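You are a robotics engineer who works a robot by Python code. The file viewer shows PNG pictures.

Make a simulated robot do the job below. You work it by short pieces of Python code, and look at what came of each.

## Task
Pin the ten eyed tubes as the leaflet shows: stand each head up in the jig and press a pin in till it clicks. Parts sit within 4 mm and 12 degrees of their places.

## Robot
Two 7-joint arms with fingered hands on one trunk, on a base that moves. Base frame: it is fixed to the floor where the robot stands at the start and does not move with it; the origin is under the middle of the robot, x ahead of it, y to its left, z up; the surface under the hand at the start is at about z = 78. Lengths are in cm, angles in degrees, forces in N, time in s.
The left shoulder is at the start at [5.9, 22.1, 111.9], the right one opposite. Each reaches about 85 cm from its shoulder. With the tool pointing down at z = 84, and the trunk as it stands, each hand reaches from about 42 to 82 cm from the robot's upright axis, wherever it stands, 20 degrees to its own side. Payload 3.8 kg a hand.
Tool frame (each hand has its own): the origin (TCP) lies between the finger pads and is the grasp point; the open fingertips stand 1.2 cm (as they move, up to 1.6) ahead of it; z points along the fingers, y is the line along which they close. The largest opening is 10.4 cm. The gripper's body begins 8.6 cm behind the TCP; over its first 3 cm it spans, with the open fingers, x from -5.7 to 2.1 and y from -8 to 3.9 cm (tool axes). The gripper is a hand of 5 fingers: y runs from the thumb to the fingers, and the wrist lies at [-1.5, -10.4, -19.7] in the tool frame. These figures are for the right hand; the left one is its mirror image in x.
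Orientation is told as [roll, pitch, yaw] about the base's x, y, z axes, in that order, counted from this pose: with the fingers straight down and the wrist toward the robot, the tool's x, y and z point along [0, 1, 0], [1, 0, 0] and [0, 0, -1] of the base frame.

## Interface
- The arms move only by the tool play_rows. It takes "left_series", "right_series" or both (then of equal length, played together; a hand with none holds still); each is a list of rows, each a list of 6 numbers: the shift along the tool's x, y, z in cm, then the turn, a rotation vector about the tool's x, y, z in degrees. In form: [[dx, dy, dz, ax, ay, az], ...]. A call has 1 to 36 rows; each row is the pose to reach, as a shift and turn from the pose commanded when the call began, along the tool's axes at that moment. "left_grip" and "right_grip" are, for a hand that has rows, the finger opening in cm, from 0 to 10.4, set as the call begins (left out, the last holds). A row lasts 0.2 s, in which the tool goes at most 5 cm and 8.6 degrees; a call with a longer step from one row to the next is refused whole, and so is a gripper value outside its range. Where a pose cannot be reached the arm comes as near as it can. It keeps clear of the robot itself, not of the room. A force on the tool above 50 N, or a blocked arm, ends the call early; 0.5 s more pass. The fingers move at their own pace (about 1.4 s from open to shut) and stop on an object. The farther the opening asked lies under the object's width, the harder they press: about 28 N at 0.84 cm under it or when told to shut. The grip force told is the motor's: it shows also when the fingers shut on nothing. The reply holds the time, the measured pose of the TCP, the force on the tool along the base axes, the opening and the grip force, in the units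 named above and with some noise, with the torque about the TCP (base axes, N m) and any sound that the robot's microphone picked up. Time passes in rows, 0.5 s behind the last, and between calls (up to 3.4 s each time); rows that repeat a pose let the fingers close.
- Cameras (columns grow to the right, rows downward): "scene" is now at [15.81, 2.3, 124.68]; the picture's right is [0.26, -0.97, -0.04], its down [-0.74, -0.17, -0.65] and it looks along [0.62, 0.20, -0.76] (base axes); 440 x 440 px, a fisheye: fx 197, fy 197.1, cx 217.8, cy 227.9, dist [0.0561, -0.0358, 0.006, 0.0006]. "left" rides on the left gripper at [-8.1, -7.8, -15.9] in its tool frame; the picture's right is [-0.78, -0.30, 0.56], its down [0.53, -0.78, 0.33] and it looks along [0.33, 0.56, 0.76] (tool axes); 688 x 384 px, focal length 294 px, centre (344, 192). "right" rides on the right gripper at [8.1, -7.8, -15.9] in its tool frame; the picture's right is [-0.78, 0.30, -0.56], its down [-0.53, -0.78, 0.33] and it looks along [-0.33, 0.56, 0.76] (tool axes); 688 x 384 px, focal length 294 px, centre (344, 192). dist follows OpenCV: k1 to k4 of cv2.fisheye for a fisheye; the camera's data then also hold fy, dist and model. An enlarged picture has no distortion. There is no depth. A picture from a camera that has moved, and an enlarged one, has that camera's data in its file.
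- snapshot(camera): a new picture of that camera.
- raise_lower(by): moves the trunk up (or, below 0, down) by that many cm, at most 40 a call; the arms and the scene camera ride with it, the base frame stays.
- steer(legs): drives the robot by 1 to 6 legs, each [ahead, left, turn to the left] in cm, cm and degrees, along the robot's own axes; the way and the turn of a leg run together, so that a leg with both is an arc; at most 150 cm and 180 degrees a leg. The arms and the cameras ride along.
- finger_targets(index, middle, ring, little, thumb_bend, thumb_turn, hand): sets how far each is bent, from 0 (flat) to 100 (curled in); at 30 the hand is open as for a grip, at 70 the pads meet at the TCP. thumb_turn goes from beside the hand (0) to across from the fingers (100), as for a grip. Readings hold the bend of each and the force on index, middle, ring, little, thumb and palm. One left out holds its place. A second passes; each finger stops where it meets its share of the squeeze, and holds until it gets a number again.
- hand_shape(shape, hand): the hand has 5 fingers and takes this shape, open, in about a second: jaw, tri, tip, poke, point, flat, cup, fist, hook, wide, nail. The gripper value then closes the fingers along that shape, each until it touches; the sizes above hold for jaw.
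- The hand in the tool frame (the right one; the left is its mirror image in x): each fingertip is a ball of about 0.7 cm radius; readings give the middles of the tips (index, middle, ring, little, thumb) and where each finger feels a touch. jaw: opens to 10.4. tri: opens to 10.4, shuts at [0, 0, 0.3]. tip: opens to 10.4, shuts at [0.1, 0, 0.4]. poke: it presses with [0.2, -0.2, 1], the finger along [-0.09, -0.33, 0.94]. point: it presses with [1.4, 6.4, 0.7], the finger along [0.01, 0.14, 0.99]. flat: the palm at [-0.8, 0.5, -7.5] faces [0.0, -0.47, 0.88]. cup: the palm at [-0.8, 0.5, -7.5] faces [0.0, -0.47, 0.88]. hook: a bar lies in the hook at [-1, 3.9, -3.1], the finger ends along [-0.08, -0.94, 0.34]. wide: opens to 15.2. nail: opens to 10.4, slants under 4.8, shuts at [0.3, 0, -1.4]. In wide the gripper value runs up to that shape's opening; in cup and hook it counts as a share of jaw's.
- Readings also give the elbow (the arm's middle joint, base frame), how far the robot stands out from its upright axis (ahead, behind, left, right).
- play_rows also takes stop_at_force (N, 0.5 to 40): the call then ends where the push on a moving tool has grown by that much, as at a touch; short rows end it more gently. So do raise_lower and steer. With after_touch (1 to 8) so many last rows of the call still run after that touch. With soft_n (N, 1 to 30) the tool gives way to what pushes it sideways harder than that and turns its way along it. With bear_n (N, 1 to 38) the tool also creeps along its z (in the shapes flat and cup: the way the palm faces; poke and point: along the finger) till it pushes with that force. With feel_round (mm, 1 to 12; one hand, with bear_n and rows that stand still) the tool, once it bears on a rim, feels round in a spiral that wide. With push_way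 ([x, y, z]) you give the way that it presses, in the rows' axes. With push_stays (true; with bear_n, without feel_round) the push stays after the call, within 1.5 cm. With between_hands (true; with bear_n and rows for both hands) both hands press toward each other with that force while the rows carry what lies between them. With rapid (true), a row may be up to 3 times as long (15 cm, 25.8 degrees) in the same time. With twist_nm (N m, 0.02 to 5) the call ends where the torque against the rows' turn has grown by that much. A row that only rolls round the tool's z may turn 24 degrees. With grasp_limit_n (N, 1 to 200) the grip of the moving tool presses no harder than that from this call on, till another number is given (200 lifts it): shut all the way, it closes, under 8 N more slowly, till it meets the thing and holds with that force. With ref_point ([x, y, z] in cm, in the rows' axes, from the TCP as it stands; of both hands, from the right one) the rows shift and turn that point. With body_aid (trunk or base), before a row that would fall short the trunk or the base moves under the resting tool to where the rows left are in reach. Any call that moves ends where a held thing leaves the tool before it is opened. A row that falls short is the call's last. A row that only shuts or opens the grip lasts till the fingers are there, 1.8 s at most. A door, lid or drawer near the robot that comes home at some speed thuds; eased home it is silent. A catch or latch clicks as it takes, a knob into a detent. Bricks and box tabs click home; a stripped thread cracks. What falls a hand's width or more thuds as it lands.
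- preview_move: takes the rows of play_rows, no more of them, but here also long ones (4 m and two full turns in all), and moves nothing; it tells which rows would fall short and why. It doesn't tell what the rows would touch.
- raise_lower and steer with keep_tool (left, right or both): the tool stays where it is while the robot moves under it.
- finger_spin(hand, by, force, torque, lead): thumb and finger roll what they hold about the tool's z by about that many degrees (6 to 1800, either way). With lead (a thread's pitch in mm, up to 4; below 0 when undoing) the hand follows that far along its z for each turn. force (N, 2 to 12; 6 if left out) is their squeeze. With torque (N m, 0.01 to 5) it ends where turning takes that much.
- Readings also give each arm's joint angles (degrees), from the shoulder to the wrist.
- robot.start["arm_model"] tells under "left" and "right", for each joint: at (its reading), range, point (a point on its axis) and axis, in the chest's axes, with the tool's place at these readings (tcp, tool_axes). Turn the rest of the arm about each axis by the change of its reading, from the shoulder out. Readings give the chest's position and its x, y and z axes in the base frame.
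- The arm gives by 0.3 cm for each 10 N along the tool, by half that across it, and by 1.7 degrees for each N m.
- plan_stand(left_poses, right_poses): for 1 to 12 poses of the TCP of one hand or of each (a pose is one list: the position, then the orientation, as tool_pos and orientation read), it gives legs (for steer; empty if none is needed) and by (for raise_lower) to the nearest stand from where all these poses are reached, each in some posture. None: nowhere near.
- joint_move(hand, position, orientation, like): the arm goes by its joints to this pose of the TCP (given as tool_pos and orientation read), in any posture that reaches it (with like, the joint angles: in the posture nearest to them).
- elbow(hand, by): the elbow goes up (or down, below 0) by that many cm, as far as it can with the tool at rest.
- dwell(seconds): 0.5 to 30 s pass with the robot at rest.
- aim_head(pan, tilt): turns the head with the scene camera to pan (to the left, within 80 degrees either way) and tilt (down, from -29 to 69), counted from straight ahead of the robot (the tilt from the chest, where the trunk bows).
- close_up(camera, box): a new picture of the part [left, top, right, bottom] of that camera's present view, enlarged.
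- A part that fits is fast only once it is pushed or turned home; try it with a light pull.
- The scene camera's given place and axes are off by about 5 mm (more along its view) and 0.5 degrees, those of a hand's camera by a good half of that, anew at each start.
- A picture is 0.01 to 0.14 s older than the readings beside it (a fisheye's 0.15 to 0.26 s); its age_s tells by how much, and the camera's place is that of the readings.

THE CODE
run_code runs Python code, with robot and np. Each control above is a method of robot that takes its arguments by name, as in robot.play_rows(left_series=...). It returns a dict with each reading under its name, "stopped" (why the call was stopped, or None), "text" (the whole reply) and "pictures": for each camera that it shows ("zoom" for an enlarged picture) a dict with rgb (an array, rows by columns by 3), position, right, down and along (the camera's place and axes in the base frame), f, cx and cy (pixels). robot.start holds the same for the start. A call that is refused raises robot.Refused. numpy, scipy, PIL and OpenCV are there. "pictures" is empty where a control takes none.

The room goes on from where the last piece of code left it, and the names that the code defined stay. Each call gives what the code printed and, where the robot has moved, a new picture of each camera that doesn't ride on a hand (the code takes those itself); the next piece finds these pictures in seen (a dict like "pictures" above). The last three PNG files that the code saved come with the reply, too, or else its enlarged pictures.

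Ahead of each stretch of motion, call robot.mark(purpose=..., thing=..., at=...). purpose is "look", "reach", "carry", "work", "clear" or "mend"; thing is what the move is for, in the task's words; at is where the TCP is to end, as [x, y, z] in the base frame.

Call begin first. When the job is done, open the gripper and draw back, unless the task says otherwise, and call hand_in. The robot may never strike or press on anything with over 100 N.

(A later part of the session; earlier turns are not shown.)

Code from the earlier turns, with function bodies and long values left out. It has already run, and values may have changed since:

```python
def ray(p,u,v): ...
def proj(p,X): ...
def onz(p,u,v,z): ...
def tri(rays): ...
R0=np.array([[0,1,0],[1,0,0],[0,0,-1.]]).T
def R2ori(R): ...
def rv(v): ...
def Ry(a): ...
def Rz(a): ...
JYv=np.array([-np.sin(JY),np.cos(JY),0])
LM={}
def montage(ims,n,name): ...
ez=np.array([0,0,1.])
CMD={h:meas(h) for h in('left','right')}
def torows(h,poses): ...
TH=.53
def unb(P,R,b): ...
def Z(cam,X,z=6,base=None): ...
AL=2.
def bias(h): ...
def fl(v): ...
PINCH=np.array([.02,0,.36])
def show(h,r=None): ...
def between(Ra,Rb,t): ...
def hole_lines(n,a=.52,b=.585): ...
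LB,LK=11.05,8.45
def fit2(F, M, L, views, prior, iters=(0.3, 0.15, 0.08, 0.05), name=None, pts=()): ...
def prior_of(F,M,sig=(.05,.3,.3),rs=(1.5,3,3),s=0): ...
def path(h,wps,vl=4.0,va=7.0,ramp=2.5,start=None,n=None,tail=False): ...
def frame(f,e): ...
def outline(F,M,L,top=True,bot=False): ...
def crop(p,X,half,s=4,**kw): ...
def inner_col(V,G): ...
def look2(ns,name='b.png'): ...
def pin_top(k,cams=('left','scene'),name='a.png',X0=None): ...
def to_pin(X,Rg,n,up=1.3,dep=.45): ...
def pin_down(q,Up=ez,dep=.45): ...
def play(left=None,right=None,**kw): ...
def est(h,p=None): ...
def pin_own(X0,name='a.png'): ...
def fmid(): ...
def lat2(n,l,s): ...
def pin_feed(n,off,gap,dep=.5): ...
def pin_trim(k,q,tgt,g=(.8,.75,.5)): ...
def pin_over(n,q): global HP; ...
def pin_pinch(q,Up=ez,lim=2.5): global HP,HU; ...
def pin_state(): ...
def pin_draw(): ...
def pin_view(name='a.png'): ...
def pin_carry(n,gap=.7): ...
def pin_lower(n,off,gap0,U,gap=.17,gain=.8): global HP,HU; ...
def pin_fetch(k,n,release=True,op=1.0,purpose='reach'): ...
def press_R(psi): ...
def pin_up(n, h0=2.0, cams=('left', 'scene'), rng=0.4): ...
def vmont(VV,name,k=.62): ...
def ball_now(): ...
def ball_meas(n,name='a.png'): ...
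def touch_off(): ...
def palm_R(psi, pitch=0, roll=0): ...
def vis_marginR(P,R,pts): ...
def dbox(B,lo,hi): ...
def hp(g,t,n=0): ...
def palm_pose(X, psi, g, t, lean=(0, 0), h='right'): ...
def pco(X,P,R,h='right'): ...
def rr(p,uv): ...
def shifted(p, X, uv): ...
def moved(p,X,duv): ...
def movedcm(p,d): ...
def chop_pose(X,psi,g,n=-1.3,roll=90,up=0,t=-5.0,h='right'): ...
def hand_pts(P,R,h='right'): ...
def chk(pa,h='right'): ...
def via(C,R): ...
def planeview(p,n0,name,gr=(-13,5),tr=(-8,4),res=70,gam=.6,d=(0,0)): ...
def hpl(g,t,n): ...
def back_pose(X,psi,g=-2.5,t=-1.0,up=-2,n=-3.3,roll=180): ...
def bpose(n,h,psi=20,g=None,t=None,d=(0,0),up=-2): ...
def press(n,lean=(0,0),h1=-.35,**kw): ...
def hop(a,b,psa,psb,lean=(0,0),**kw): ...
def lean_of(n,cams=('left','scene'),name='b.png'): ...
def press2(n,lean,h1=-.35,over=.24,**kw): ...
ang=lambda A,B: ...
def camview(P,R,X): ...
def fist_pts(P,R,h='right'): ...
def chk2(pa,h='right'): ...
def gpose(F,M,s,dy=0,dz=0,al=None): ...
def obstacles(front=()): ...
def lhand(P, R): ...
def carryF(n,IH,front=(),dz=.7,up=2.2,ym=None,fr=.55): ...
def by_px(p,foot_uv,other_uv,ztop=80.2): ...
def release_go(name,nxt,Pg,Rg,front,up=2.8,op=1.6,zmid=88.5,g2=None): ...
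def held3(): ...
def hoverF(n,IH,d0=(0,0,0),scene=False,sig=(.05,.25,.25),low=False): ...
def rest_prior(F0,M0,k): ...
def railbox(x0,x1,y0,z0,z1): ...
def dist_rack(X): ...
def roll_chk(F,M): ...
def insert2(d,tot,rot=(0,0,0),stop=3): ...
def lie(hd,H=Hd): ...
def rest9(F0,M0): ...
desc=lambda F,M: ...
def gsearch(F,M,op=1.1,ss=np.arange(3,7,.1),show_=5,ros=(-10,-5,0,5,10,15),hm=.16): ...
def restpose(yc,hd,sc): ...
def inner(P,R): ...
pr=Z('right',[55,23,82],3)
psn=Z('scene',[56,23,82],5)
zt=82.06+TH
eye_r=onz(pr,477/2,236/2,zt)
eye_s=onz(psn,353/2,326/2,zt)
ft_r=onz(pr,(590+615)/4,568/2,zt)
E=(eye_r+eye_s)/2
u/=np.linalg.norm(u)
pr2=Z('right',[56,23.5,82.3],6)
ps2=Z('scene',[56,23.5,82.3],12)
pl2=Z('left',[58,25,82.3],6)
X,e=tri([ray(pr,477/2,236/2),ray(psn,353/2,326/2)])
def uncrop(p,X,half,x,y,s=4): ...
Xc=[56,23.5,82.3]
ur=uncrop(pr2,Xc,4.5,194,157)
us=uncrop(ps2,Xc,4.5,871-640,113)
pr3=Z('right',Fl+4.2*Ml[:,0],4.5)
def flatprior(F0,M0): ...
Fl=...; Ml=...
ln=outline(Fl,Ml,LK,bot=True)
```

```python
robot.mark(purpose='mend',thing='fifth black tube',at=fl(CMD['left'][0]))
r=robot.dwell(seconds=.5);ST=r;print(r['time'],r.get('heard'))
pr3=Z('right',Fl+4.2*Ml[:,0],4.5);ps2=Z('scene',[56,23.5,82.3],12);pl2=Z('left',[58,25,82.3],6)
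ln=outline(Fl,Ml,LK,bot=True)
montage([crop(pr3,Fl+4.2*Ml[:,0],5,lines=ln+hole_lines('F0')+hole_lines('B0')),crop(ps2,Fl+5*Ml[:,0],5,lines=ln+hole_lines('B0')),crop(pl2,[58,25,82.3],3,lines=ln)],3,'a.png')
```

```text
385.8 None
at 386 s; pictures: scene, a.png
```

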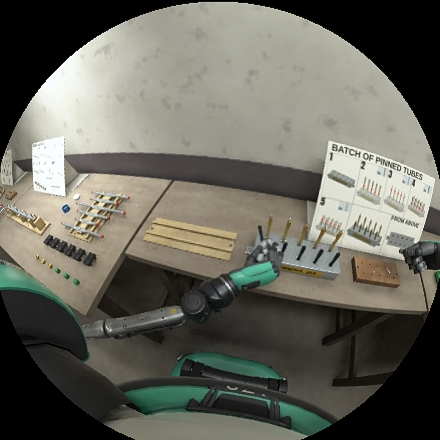

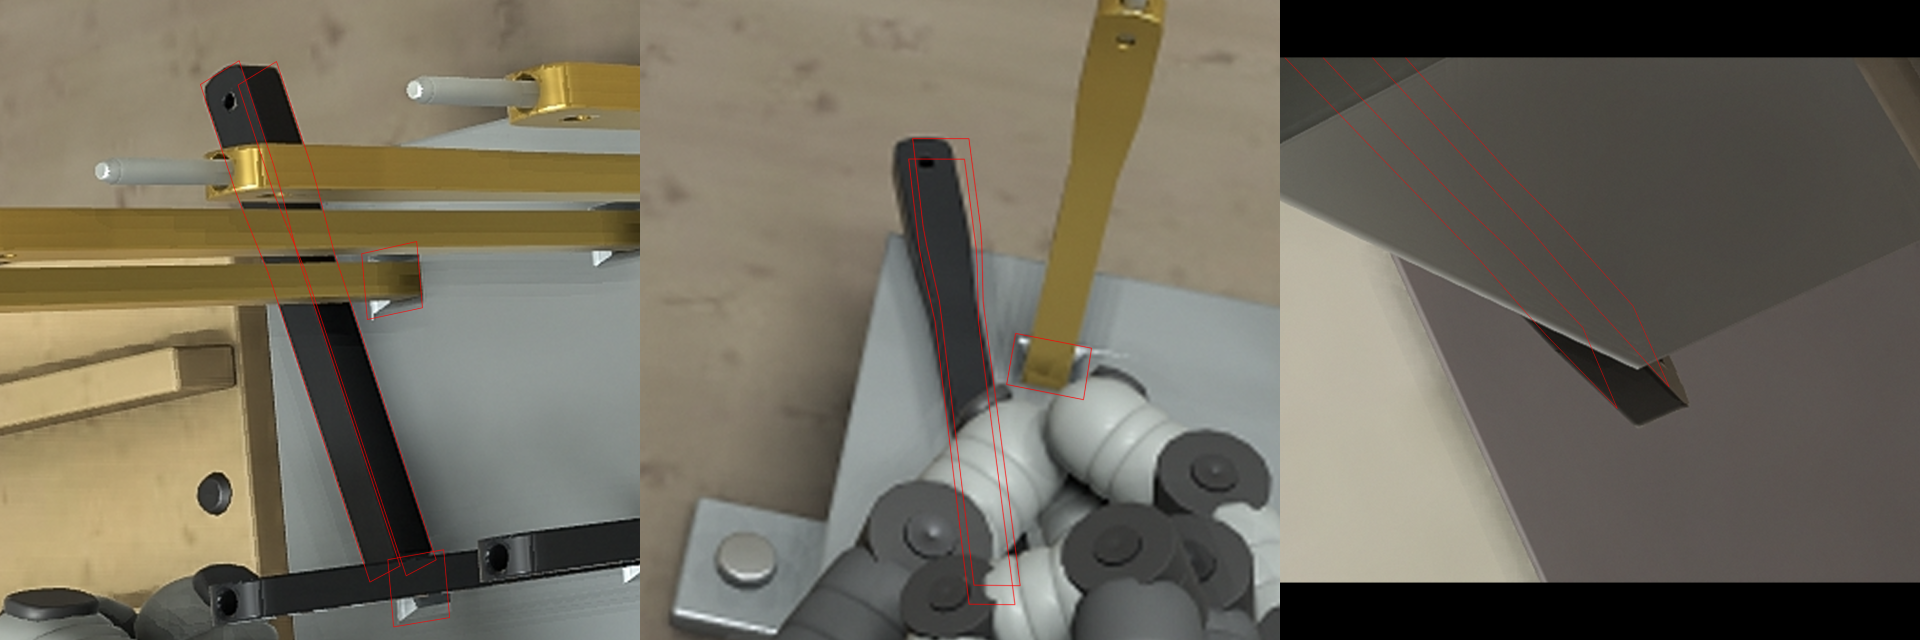

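```python
Fl,Ml=frame([51.05,23.15,82.325],[59.1,25.35,82.325])
def flatprior(F0,M0): return lambda F,M: np.r_[(F[0]-F0[0])/.05,(F[1]-F0[1])/.5,(F[2]-82.325)/.02,(F[2]+6*M[2,0]-82.325)/.02,M[2,1]/.01]
Fl,Ml=fit2(Fl,Ml,LK,[(pr3,.5,3.6,None),(ps2,4.3,7.8,None)],flatprior(Fl,Ml),iters=(.25,.15,.08,.05),name='b.png');desc(Fl,Ml)
ln=outline(Fl,Ml,LK,bot=True)
montage([crop(pr3,Fl+4.2*Ml[:,0],5,lines=ln+hole_lines('F0')+hole_lines('B0')),crop(ps2,Fl+5*Ml[:,0],5,lines=ln+hole_lines('B0')),crop(pl2,[58,25,82.3],3,lines=ln)],3,'a.png')
def lhand2(P,R,op=0):
    o=op/2
    L=np.array([[-.85,.8+o,.4],[.9,.8+o,.45],[0,-.95-o,.26],[-.9,2.2+.8*o,-1],[.9,2.2+.8*o,-1],[-.8,3.3+.5*o,-3],[1,3.4+.5*o,-3],[-.8,3.2+.3*o,-4.3],[-.7,3,-5.5],[1,3,-5.5],[-.9,2.6,-7],[-1,2,-8.5],[2.7,3,-3.5],[2.7,1.2,-3],[4.2,2,-4],[0,-2-.8*o,-1.5],[-.5,-3-.5*o,-4],[-.8,-3.3,-7]])
    return P+L@R.T
O=obstacles(['F1','F2'])
for s in (1.3,1.6,1.9):
  for yaw in (0,-6):
    for al in (0,-8):
        P,R=gpose(Fl,Ml@Rz(yaw),s,dz=.45,al=al);H=lhand2(P,R,1.8);d=np.linalg.norm(H[:,None]-O,axis=2)
        print(s,yaw,al,P.round(2),'B0',(d[:,:24].min()-1.25).round(2),'F1',(d[:,120:].min()-1.25).round(2),H[:3,2].round(2))
```

```text
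fit dx [-0.05 -0.12 -0.06  0.06 -0.1   1.04] sd [0.05 0.03 0.03 0.54 0.32 0.33] inl 1.00 n 90
[51.03 23.02 82.27] [59.14 25.4  82.28] heading 16.3 slope 0.1 roll 0.1
1.3 0 0 [52.26 23.38 83.08] B0 -1.04 F1 1.12 [82.67 82.63 82.82]
1.3 0 -8 [52.21 23.37 83.07] B0 -0.59 F1 0.61 [82.55 82.75 82.82]
1.3 -6 0 [52.29 23.25 83.08] B0 -0.85 F1 0.73 [82.67 82.63 82.82]
1.3 -6 -8 [52.24 23.24 83.07] B0 -0.43 F1 0.31 [82.55 82.75 82.82]
1.6 0 0 [52.54 23.46 83.08] B0 -1.04 F1 1.41 [82.68 82.63 82.82]
1.6 0 -8 [52.5  23.45 83.07] B0 -0.87 F1 0.88 [82.55 82.75 82.82]
1.6 -6 0 [52.58 23.3  83.08] B0 -0.95 F1 1.01 [82.67 82.63 82.82]
1.6 -6 -8 [52.53 23.29 83.07] B0 -0.7 F1 0.55 [82.55 82.75 82.82]
1.9 0 0 [52.83 23.55 83.08] B0 -0.78 F1 1.71 [82.68 82.63 82.82]
1.9 0 -8 [52.78 23.53 83.07] B0 -1.09 F1 1.16 [82.56 82.75 82.82]
1.9 -6 0 [52.88 23.36 83.08] B0 -0.81 F1 1.3 [82.68 82.63 82.82]
1.9 -6 -8 [52.83 23.35 83.07] B0 -0.91 F1 0.81 [82.55 82.75 82.82]
at 386 s; pictures: b.png, a.png
```

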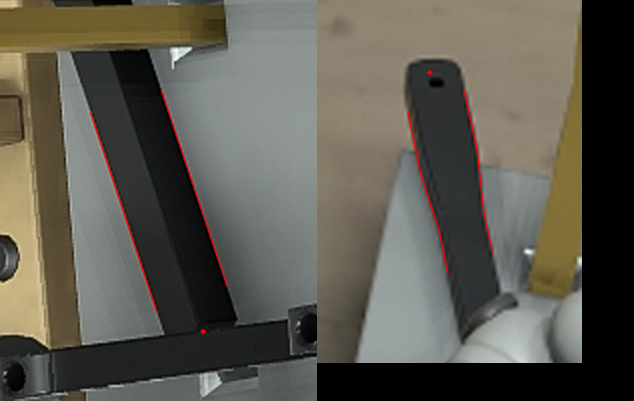

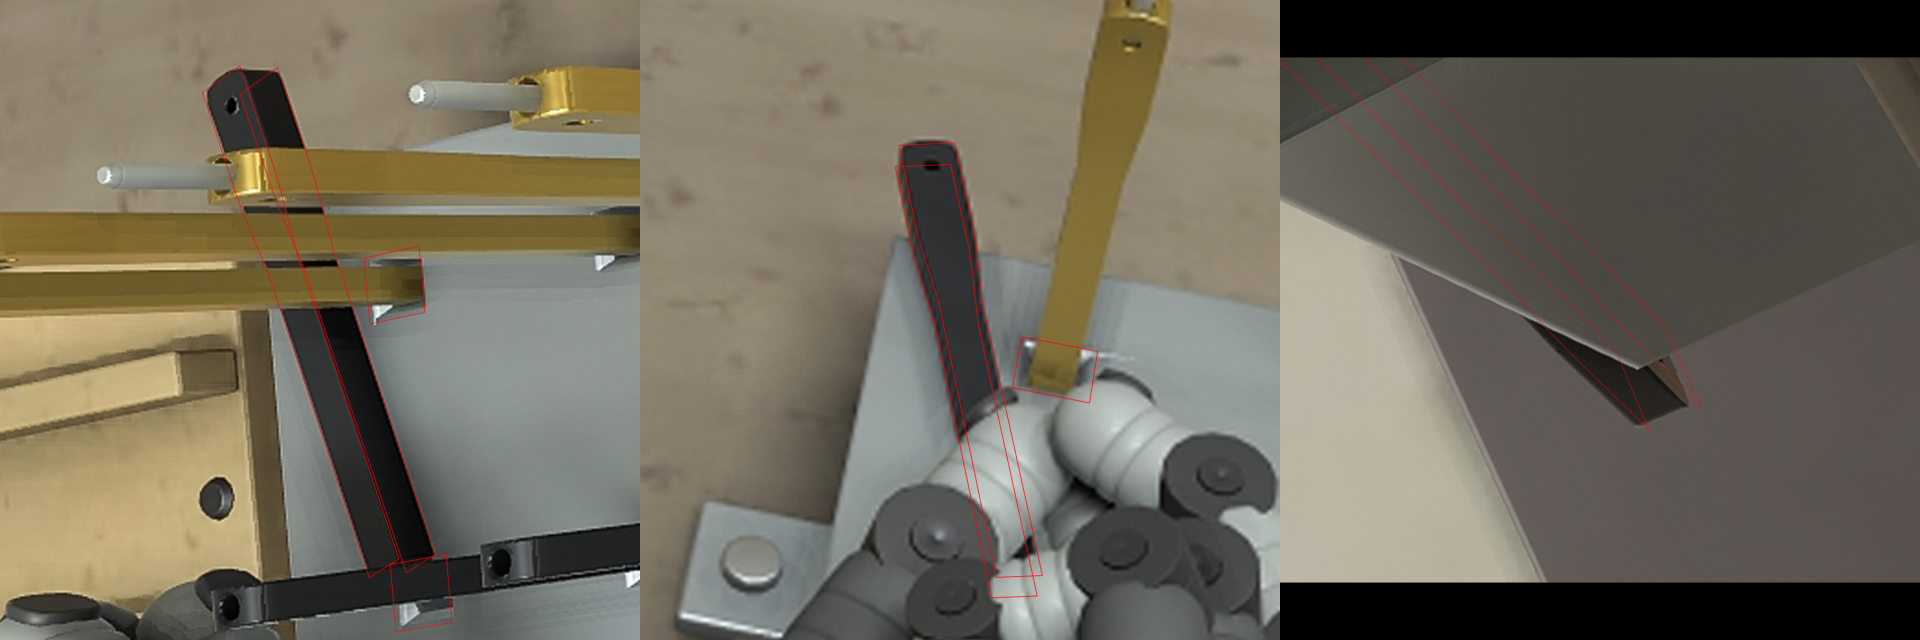

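```python
u_=uncrop(ps2,Fl+5*Ml[:,0],5,894-640,239);CO=onz(ps2,*u_,82.06);print('corner',CO)
u_=uncrop(pl2,[58,25,82.3],3,1641-1280,368);print(tri([ray(ps2,*uncrop(ps2,Fl+5*Ml[:,0],5,894-640,239)),ray(pl2,*u_)]))
SH=7.8
Rh=Ml@Rz(-90)@R0@rv([-3,0,0]);Gh=Fl+SH*Ml[:,0];Gh[2]=82.33;PCL=np.array([-.09,0,.37]);Ph=Gh-Rh@PCL
print(Ph,R2ori(Rh));print('balls shut',Gh+1.15*Ml[:,1],Gh-1.15*Ml[:,1])
O=np.r_[obstacles(['F1','F2'])]
Pc,Rc=CMD['left'];W1=np.array([58.3,33.2,87.3])
pa1=path('left',[(Pc+[-.3,2.5,1.2],between(Rc,Rh,.15)),(np.array([53,30.5,88.3]),between(Rc,Rh,.6)),(W1,Rh)],vl=4.2,va=8)
print(len(pa1),robot.preview_move(left_series=torows('left',pa1))['text'].split('\n')[0])
print([float(round(np.linalg.norm(lhand2(p,r_)[:,None]-O,axis=2).min()-1.25,1)) for p,r_ in pa1])
pa2=path('left',[(Ph+[.5,3,4],Rh),(Ph+[0,0,1.9],Rh)],start=pa1[-1],vl=2,tail=True)+[(Ph,Rh)]
print(len(pa2),robot.preview_move(left_series=torows('left',pa1+pa2))['text'].split('\n')[0])
print([float(round(np.linalg.norm(lhand2(p,r_,max(2,10.4-1.3*i))[:,None]-O,axis=2).min()-1.25,1)) for i,(p,r_) in enumerate(pa2)])
```

```text
corner [57.43 25.63 82.06]
(array([57.45, 25.66, 82.05]), [0.026, 0.026])
[58.59 25.26 82.7 ] [  0.1   -2.94 -73.68]
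balls shut [58.19 26.32 82.33] [58.84 24.11 82.33]
14 every row is in reach
[2.0, 2.9, 4.0, 4.3, 4.5, 4.4, 4.4, 4.1, 4.1, 4.5, 4.9, 5.6, 6.2, 6.5]
9 every row is in reach
[4.1, 3.8, 3.3, 2.9, 2.4, 1.9, 1.8, 1.7, 1.5]
at 386 s; pictures: scene
```

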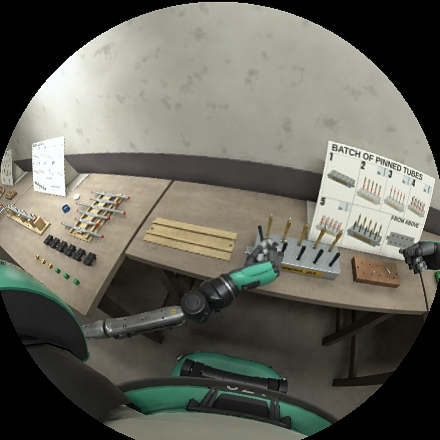

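```python
robot.mark(purpose='mend',thing='fifth black tube',at=fl(Ph))
r=play(left=pa1)
r=robot.hand_shape(shape='tip',hand='left');ST=r
pa2=path('left',[(Ph+[.5,3,4],Rh),(Ph+[0,0,1.9],Rh)],vl=1.8,tail=True)
r=play(left=pa2,left_grip=2.0);show('left');print(r['left_fingertips'])
P,R=est('left');T=[P+R@np.array(t) for t in r['left_fingertips']];print('index',T[0],'thumb',T[4],'mid',Ml.T@((T[0]+T[4])/2-Gh))
pl=Z('left',Gh+[0,0,1],4);psn=Z('scene',Gh+[0,0,1],12);pr=Z('right',Gh+[0,0,1],6)
ln=outline(Fl,Ml,LK,bot=True)
montage([crop(p,Gh+[0,0,1],3.2,lines=ln,circles=[(T[0],.7),(T[4],.7)]) for p in (pl,psn,pr)],3,'a.png')
```

```text
t=389.2 left pos [57.95 33.18 87.56] err [-0.35 -0.02  0.26] rot [-0.07 -0.33  0.3 ] F [0.1, 0.6, -1.6] M [0.01, 0.0, 0.03] w 0.02 g 7.0 stopped None
   > left joints allow a turn about the tool's z of: [140.0, -190.0]
t=392.4 left pos [58.53 25.29 84.63] err [-0.06  0.03  0.03] rot [-0.09 -0.23  0.19] F [0.2, -0.2, -0.5] M [-0.01, -0.04, 0.0] w 1.96 g 0.1 stopped None
   > left joints allow a turn about the tool's z of: [130.0, -190.0]
  tips [[-0.16, 1.75, 0.38], [0.84, -0.39, -4.76], [0.02, -1.87, 0.33]] forces [0.0, 0.1, 0.1, 0.1, 0.0, 0.0] touch None
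[[-0.16, 1.75, 0.38], [0.84, -0.39, -4.76], [2.57, -0.7, -5.63], [3.59, -0.81, -6.23], [0.02, -1.87, 0.33]]
index [58.83 23.53 84.39] thumb [57.98 27.05 84.25] mid [-0.08  0.1   1.99]
at 392 s; pictures: scene, a.png
```

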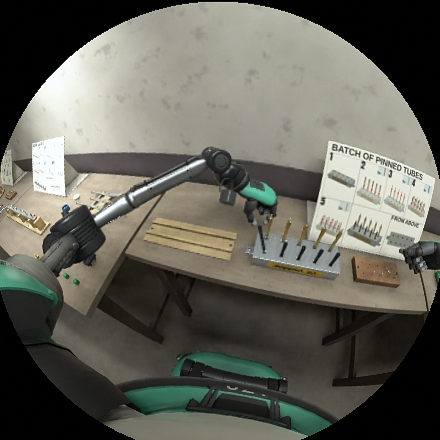

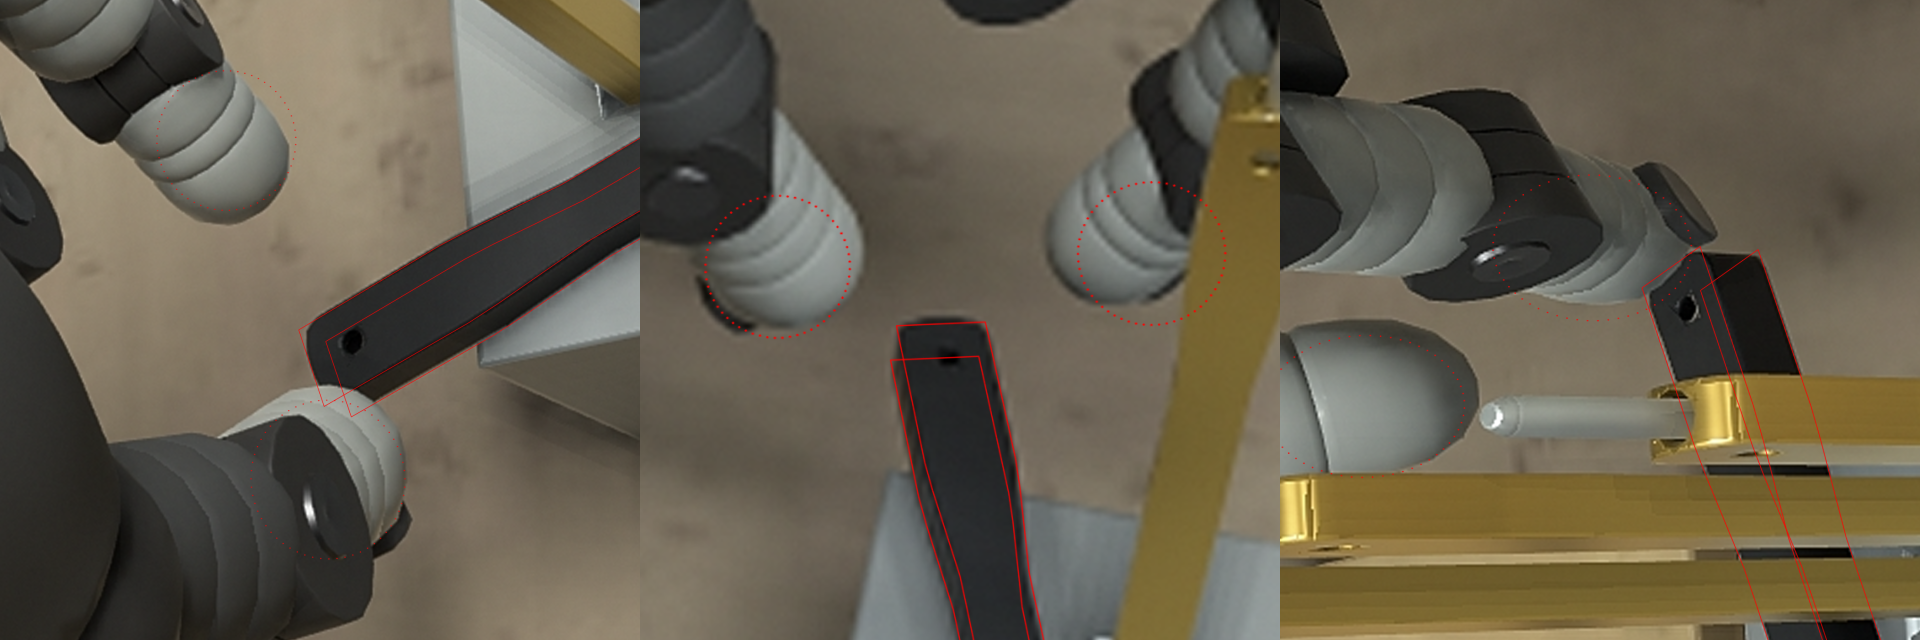

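```python
Pc,Rc=CMD['left'];Pn=Pc+[0,0,-1.97]+.04*Ml[:,0]-.06*Ml[:,1]
r=play(left=path('left',[(Pn,Rc)],vl=1.0),stop_at_force=3);show('left')
if not r['stopped']:
    r=play(left=[CMD['left']],left_grip=.4,grasp_limit_n=7);show('left')
P,R=est('left');T=[P+R@np.array(t) for t in r['left_fingertips']];print('index',Ml.T@(T[0]-Gh),'thumb',Ml.T@(T[4]-Gh))
pl=Z('left',Gh,4);psn=Z('scene',Gh,12);pr=Z('right',Gh,6)
montage([crop(p,Gh,3.2,lines=ln,circles=[(T[0],.7),(T[4],.7)]) for p in (pl,psn,pr)],3,'a.png')
```

```text
t=393.9 left pos [58.55 25.18 82.69] err [-0.1  -0.03  0.06] rot [-0.09 -0.23  0.19] F [0.5, -0.3, -0.9] M [-0.02, -0.03, 0.0] w 1.86 g 0.1 stopped None
   > left joints allow a turn about the tool's z of: [130.0, -190.0]
  tips [[-0.16, 1.75, 0.38], [0.85, -0.27, -4.68], [-0.03, -1.88, 0.24]] forces [0.1, 0.0, 0.0, 0.0, 0.0, 0.0] touch None
t=395.2 left pos [58.55 25.17 82.7 ] err [-0.1  -0.04  0.07] rot [-0.09 -0.23  0.19] F [0.0, 0.5, -0.8] M [-0.02, 0.01, 0.0] w 0.59 g 6.0 stopped None
   > left_mean force: [-0.14, 0.03, 0.03]
   > right_mean force: [-0.15, -0.16, 0.1]
   > left joints allow a turn about the tool's z of: [130.0, -190.0]
  tips [[-0.08, 0.72, 0.4], [0.93, -0.24, -5.29], [0.01, -1.2, 0.34]] forces [6.0, 0.0, 0.0, 0.0, 6.0, 0.0] touch [[-0.14, 0.28, 0.44], None, None, None, [0.03, -0.56, 0.29]]
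index [-0.06 -0.78  0.01] thumb [ 0.02  1.14 -0.04]
at 395 s; pictures: scene, a.png
```

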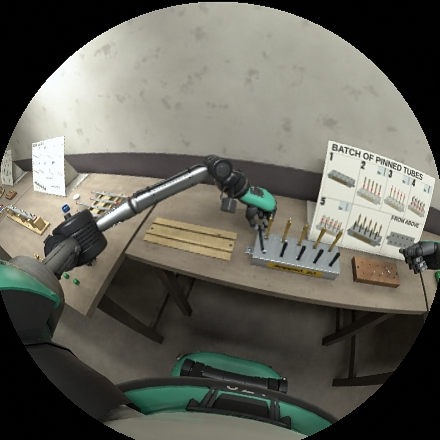

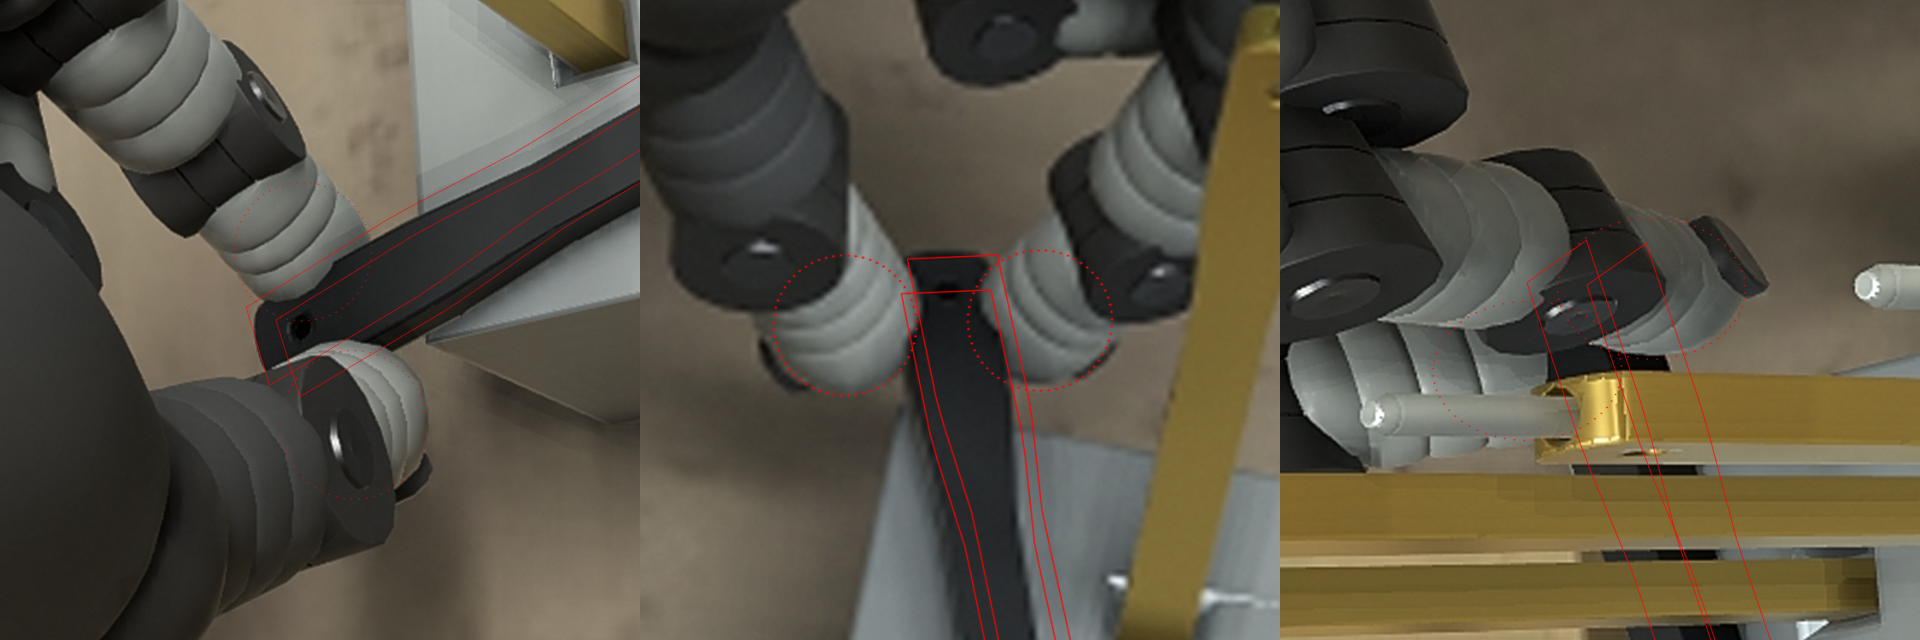

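```python
Pc,Rc=CMD['left']
robot.mark(purpose='mend',thing='fifth black tube',at=fl(Pc+[0,.6,2.2]))
r=play(left=path('left',[(Pc+[0,.6,2.2],Rc)],vl=1.0,tail=True));show('left')
pl=Z('left',Fl+4*Ml[:,0]+[0,0,1],2.5);psn=Z('scene',Fl+4*Ml[:,0]+[0,0,1],10);pr=Z('right',Fl+4*Ml[:,0]+[0,0,1],4.5)
ln=outline(Fl+[0,.75,2.2],Ml,LK,bot=True)
montage([crop(p,Fl+4*Ml[:,0]+[0,0,1],5.5,lines=ln) for p in (pl,psn,pr)],3,'a.png')
```

```text
t=396.7 left pos [58.52 25.82 84.76] err [-0.13  0.01 -0.07] rot [-0.16 -0.36  0.1 ] F [0.5, -0.2, 0.3] M [-0.01, -0.03, 0.01] w 0.49 g 6.2 stopped None
   > left joints allow a turn about the tool's z of: [140.0, -190.0]
  tips [[-0.23, 0.8, 0.47], [0.89, -0.29, -5.84], [-0.03, -1.12, 0.21]] forces [6.0, 0.1, 0.0, 0.0, 6.0, 0.0] touch [[-0.04, 0.36, 0.43], None, None, None, [-0.16, -0.56, 0.29]]
at 397 s; pictures: scene, a.png
```

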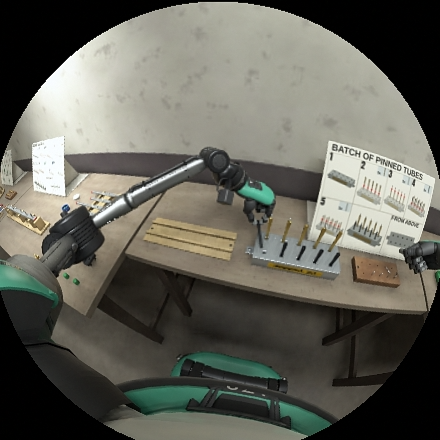

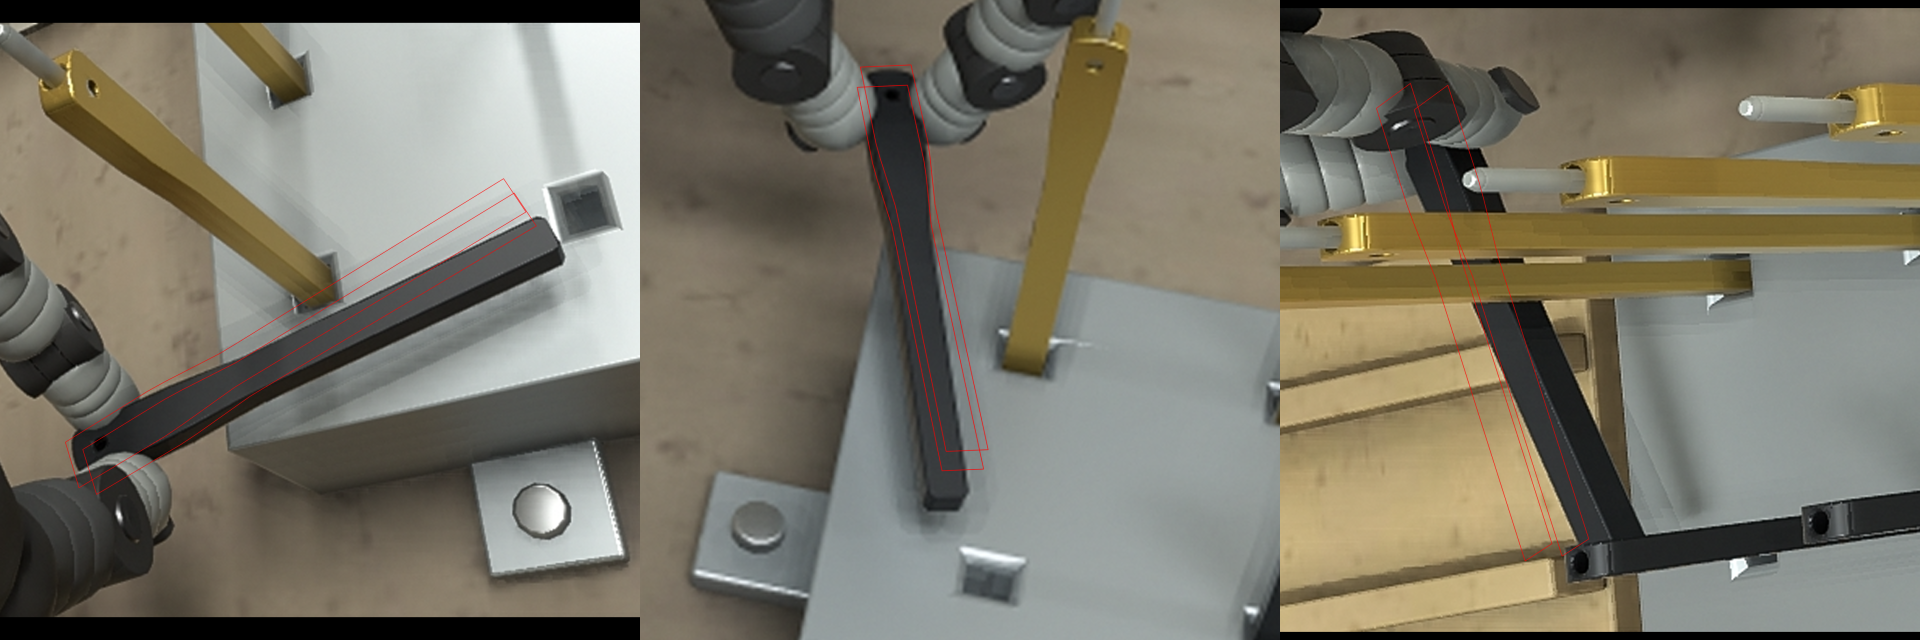

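```python
P,R=est('left');Gp=P+R@np.array([-.08,-.12,.36])
M1=Rz(-2)@Ml@Ry(-8);F1_=Gp-SH*M1[:,0]
Fq,Mq=fit2(F1_,M1,LK,[(pl,.2,6.3,None),(psn,.2,6.3,None),(pr,.6,3.4,None)],prior_of(F1_,M1,sig=(.08,.15,.15),rs=(3,5,5),s=SH),iters=(.3,.15,.08,.05),name='a.png');desc(Fq,Mq)
print('grip in tool',R.T@(Fq+SH*Mq[:,0]-P));print((R.T@Mq).round(3))
Min=R.T@Mq@Ry(-12);Gin=R.T@(Fq+SH*Mq[:,0]-P)
Mt=np.stack([ez,JYv,np.cross(ez,JYv)],1);Rt=Mt@Min.T;Pt=LM['F0']+[0,0,SH+1.0]-Rt@Gin;print(Pt,R2ori(Rt))
Pc,Rc=CMD['left']
pa=path('left',[(np.array([58.1,28.6,88.3]),between(Rc,Rt,.25)),(np.array([54,29.2,91]),between(Rc,Rt,.65)),(Pt+[0,2.5,.9],between(Rc,Rt,.97)),(Pt+[0,0,.3],Rt),(Pt,Rt)],vl=3,va=6.5,tail=True)
print(len(pa),robot.preview_move(left_series=torows('left',pa))['text'].split('\n')[0])
print([float(round(np.linalg.norm(lhand2(p,r_,.5)[:,None]-O,axis=2).min()-1.25,1)) for p,r_ in pa])
print([(p+r_@(Gin-SH*Min[:,0])).round(1).tolist() for p,r_ in pa])
```

```text
fit dx [-0.03  0.05  0.07  5.61  0.78 -0.46] sd [0.08 0.01 0.01 1.67 0.22 0.13] inl 1.00 n 200
[50.9  24.01 83.44] [59.04 26.02 84.51] heading 13.9 slope 7.3 roll 5.7
grip in tool [-0.11 -0.11  0.41]
[[ 0.99  0.03 -0.12]
 [ 0.05 -0.99  0.15]
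 [-0.12 -0.15 -0.98]]
[50.21 22.95 91.1 ] [ 71.31  -4.67 -99.06]
16 every row is in reach
[1.9, 1.8, 1.6, 1.7, 1.5, 1.6, 2.3, 3.0, 3.4, 3.8, 3.9, 3.9, 3.6, 3.4, 3.1, 3.1]
[[51.4, 24.5, 82.0], [51.5, 25.3, 82.3], [51.7, 26.5, 82.8], [51.9, 27.4, 83.1], [52.0, 27.9, 83.3], [51.8, 28.3, 83.4], [51.5, 28.6, 83.5], [51.2, 28.8, 83.5], [50.9, 29.0, 83.6], [50.7, 28.7, 83.6], [50.4, 27.9, 83.7], [50.2, 26.6, 83.9], [50.4, 24.5, 83.9], [50.6, 23.1, 83.5], [50.6, 23.0, 83.2], [50.6, 23.0, 83.1]]
at 397 s; pictures: scene, a.png
```

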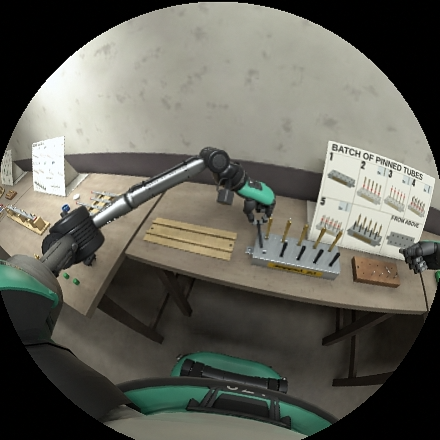

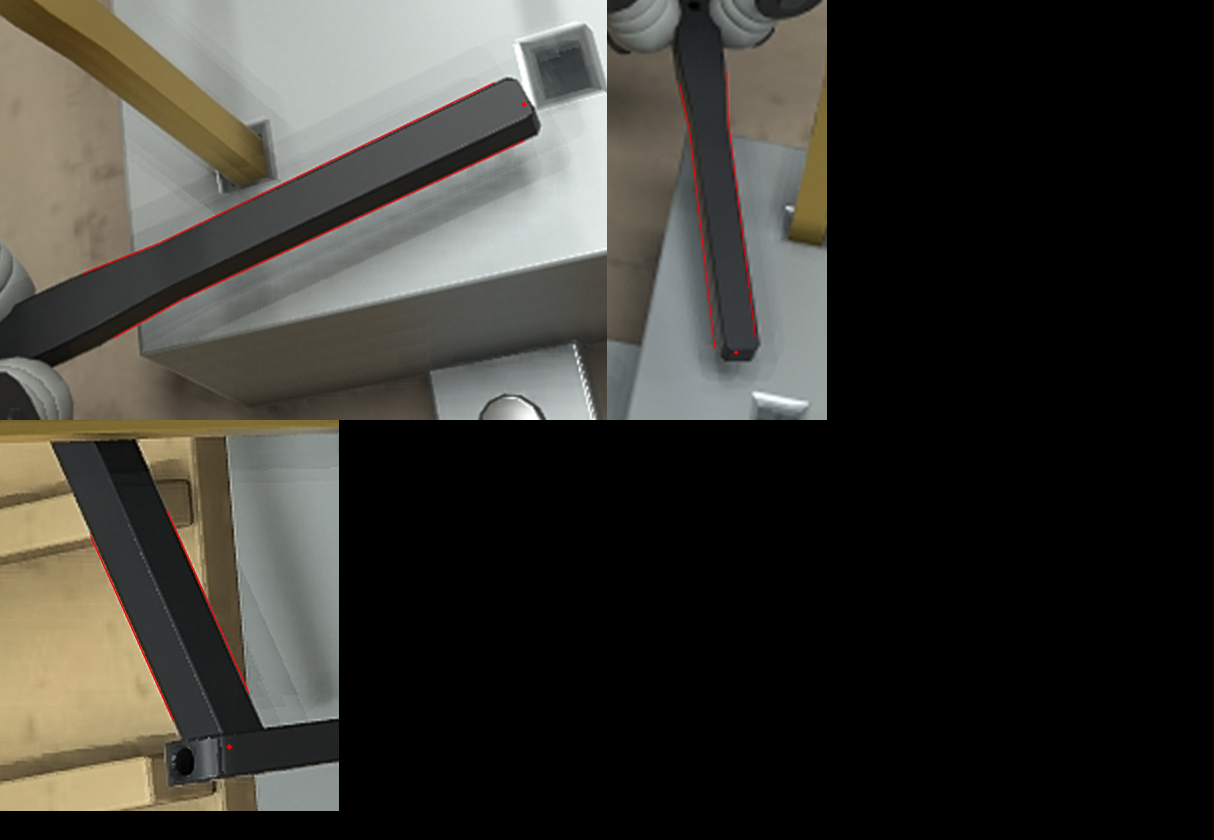

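```python
robot.mark(purpose='mend',thing='fifth black tube',at=fl(Pt))
r=play(left=pa);show('left')
P,R=est('left');Gp=P+R@Gin
pl=Z('left',Gp-[0,0,4],1.8);psn=Z('scene',Gp-[0,0,4.5],9);pr=Z('right',Gp-[0,0,4.5],4)
M1=R@Min;F1_=Gp-SH*M1[:,0];ln=outline(F1_,M1,LK,bot=True)+hole_lines('F0')
montage([crop(p,Gp-[0,0,4.5],6,lines=ln) for p in (pl,psn,pr)],3,'a.png')
```

```text
t=400.4 left pos [49.89 23.03 91.1 ] err [-0.32  0.08 -0.  ] rot [-0.06 -0.18  0.07] F [-0.9, -0.5, -0.8] M [0.0, 0.04, 0.01] w 0.59 g 6.2 stopped None
   > left joints allow a turn about the tool's z of: [210.0, -60.0]
  tips [[-0.11, 0.74, 0.36], [0.93, -0.29, -5.75], [-0.01, -1.24, 0.29]] forces [5.6, 0.0, 0.0, 0.0, 5.6, 0.0] touch [[-0.11, 0.27, 0.4], None, None, None, [0.0, -0.6, 0.29]]
at 400 s; pictures: scene, a.png
```

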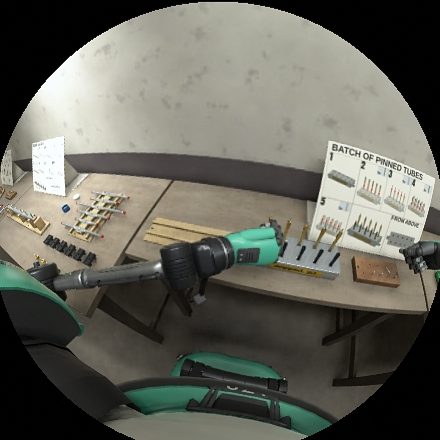

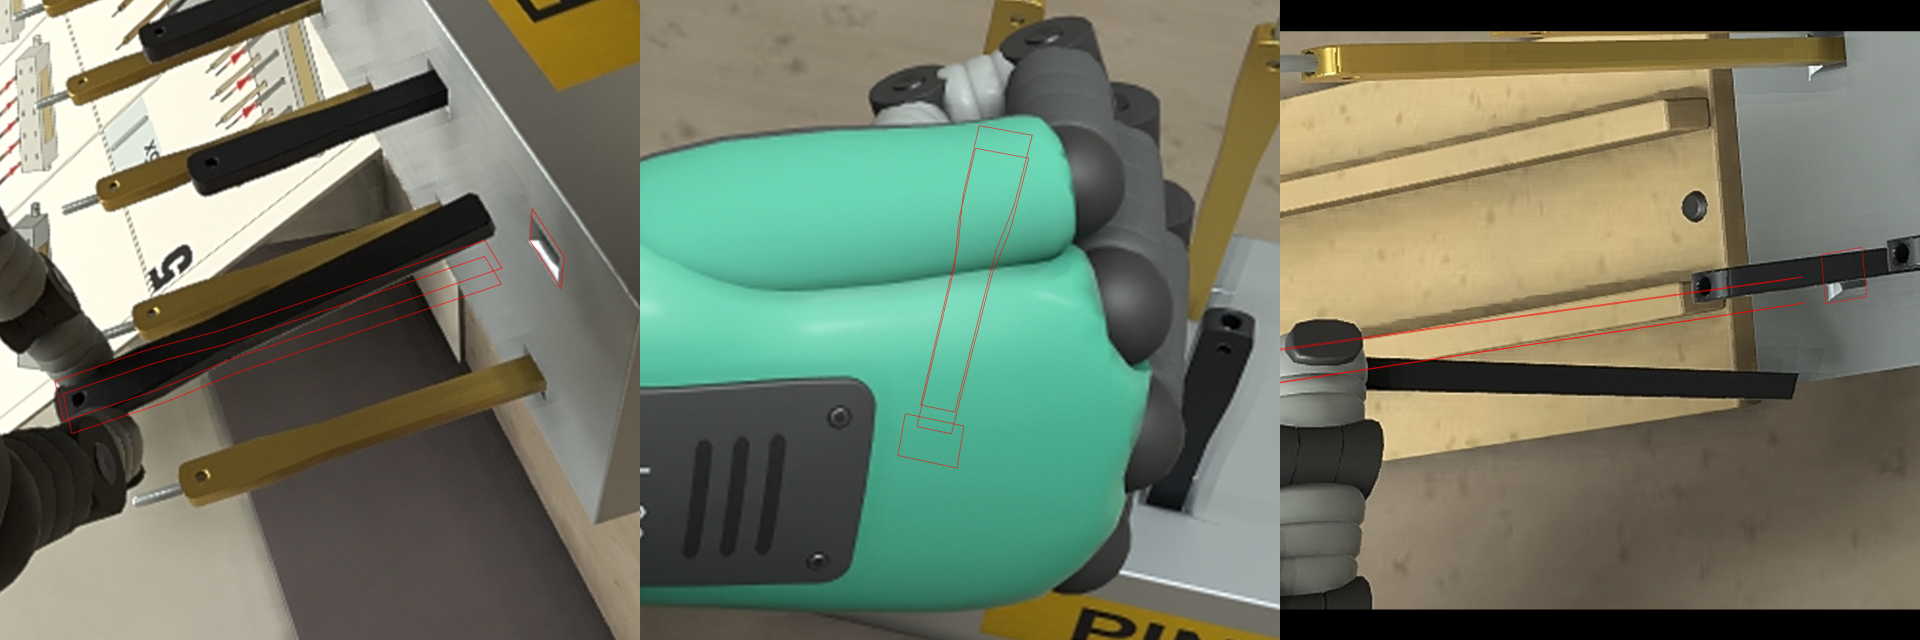

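```python
def hang(Min,Gin,name='a.png',rr_=(.3,5.8),it=(.3,.15,.08,.05),wh=None):
    P,R=est('left');Gp=P+R@Gin;M1=R@Min;F1_=Gp-SH*M1[:,0]
    pl=Z('left',Gp-[0,0,4.6],2.2);pr=Z('right',Gp-[0,0,4.5],5)
    pl_=dict(pl);pr_=dict(pr);pl_['rgb']=np.minimum(np.asarray(pl['rgb']),60).astype(np.uint8)*3;pr_['rgb']=np.minimum(np.asarray(pr['rgb']),80).astype(np.uint8)*2
    Fq,Mq=fit2(F1_,M1,LK,[(pl_,.25,6.3,None),(pr_,*rr_,wh)],prior_of(F1_,M1,sig=(.06,.15,.15),rs=(2,5,5),s=SH),iters=it,name=None)
    print('foot-hole',Fq-LM['F0'],'axis',Mq[:,0].round(3),'yaw',np.degrees(np.arctan2(-Mq[0,1],Mq[1,1])).round(1),'grip in tool',R.T@(Fq+SH*Mq[:,0]-P))
    ln=outline(Fq,Mq,LK,bot=True)+hole_lines('F0');zl=Z('left',LM['F0']+[0,0,.8],6)
    montage([crop(pl,Gp-[0,0,4.6],5,lines=ln),crop(pr,Gp-[0,0,4.8],5,lines=ln),crop(zl,LM['F0']+[0,0,.8],1.8,lines=ln)],3,name)
    return Fq,Mq,R.T@Mq,R.T@(Fq+SH*Mq[:,0]-P)
Fq,Mq,Min2,Gin2=hang(Min@Ry(10.5),Gin)
```

```text
fit dx [ 0.05  0.16  0.45 -7.74  3.   -0.62] sd [0.07 0.01 0.01 0.44 0.09 0.11] inl 0.95 n 160
foot-hole [-2.03  0.22  1.26] axis [ 0.23 -0.02  0.97] yaw -9.0 grip in tool [-0.07 -0.15  0.35]
at 400 s; pictures: a.png
```

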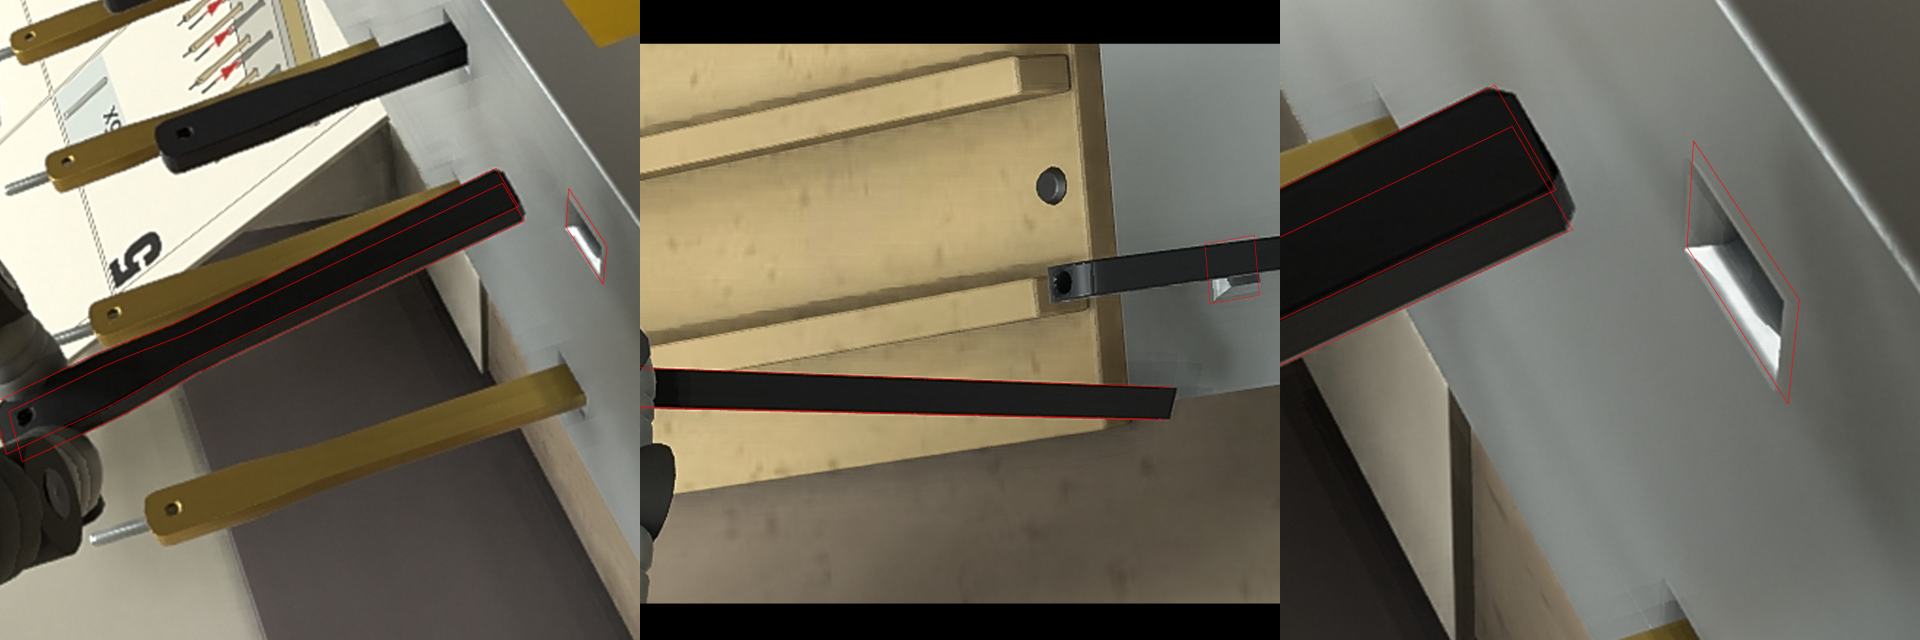

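```python
Rn=Mt@Min2.T;Pn=LM['F0']+[0,0,SH+.6]-Rn@Gin2
b=bias('left');Pn,Rn=unb(Pn,Rn,(b[0]*.6,b[1]));print(Pn,R2ori(Rn))
Pc,Rc=CMD['left']
pa=path('left',[((Pc+Pn)/2+[0,0,.15],between(Rc,Rn,.6)),(Pn,Rn)],vl=1,va=5,tail=True)
robot.mark(purpose='mend',thing='fifth black tube',at=fl(Pn))
r=play(left=pa);show('left')
Fq,Mq,Min3,Gin3=hang(Min2,Gin2,rr_=(2.3,5.8))
```

```text
[50.34 22.84 90.57] [ 84.65  -3.53 -92.21]
t=402.4 left pos [50.23 22.86 90.61] err [-0.11  0.02  0.04] rot [-0.17 -0.14  0.42] F [-0.1, 0.3, 0.0] M [0.01, -0.01, 0.0] w 0.54 g 3.9 stopped None
   > left joints allow a turn about the tool's z of: [180.0, -30.0]
  tips [[-0.11, 0.74, 0.36], [0.92, -0.23, -5.78], [-0.01, -1.24, 0.29]] forces [4.3, 0.0, 0.1, 0.1, 4.1, 0.0] touch [[-0.11, 0.26, 0.32], None, None, None, [-0.12, -0.58, 0.34]]
fit dx [ 0.03 -0.34 -0.   -3.04  0.73  1.98] sd [0.06 0.01 0.01 0.6  0.2  0.13] inl 0.97 n 132
foot-hole [-0.02 -0.35  0.65] axis [0.01 0.04 1.  ] yaw -3.9 grip in tool [-0.04 -0.08  0.46]
at 402 s; pictures: scene, a.png
```

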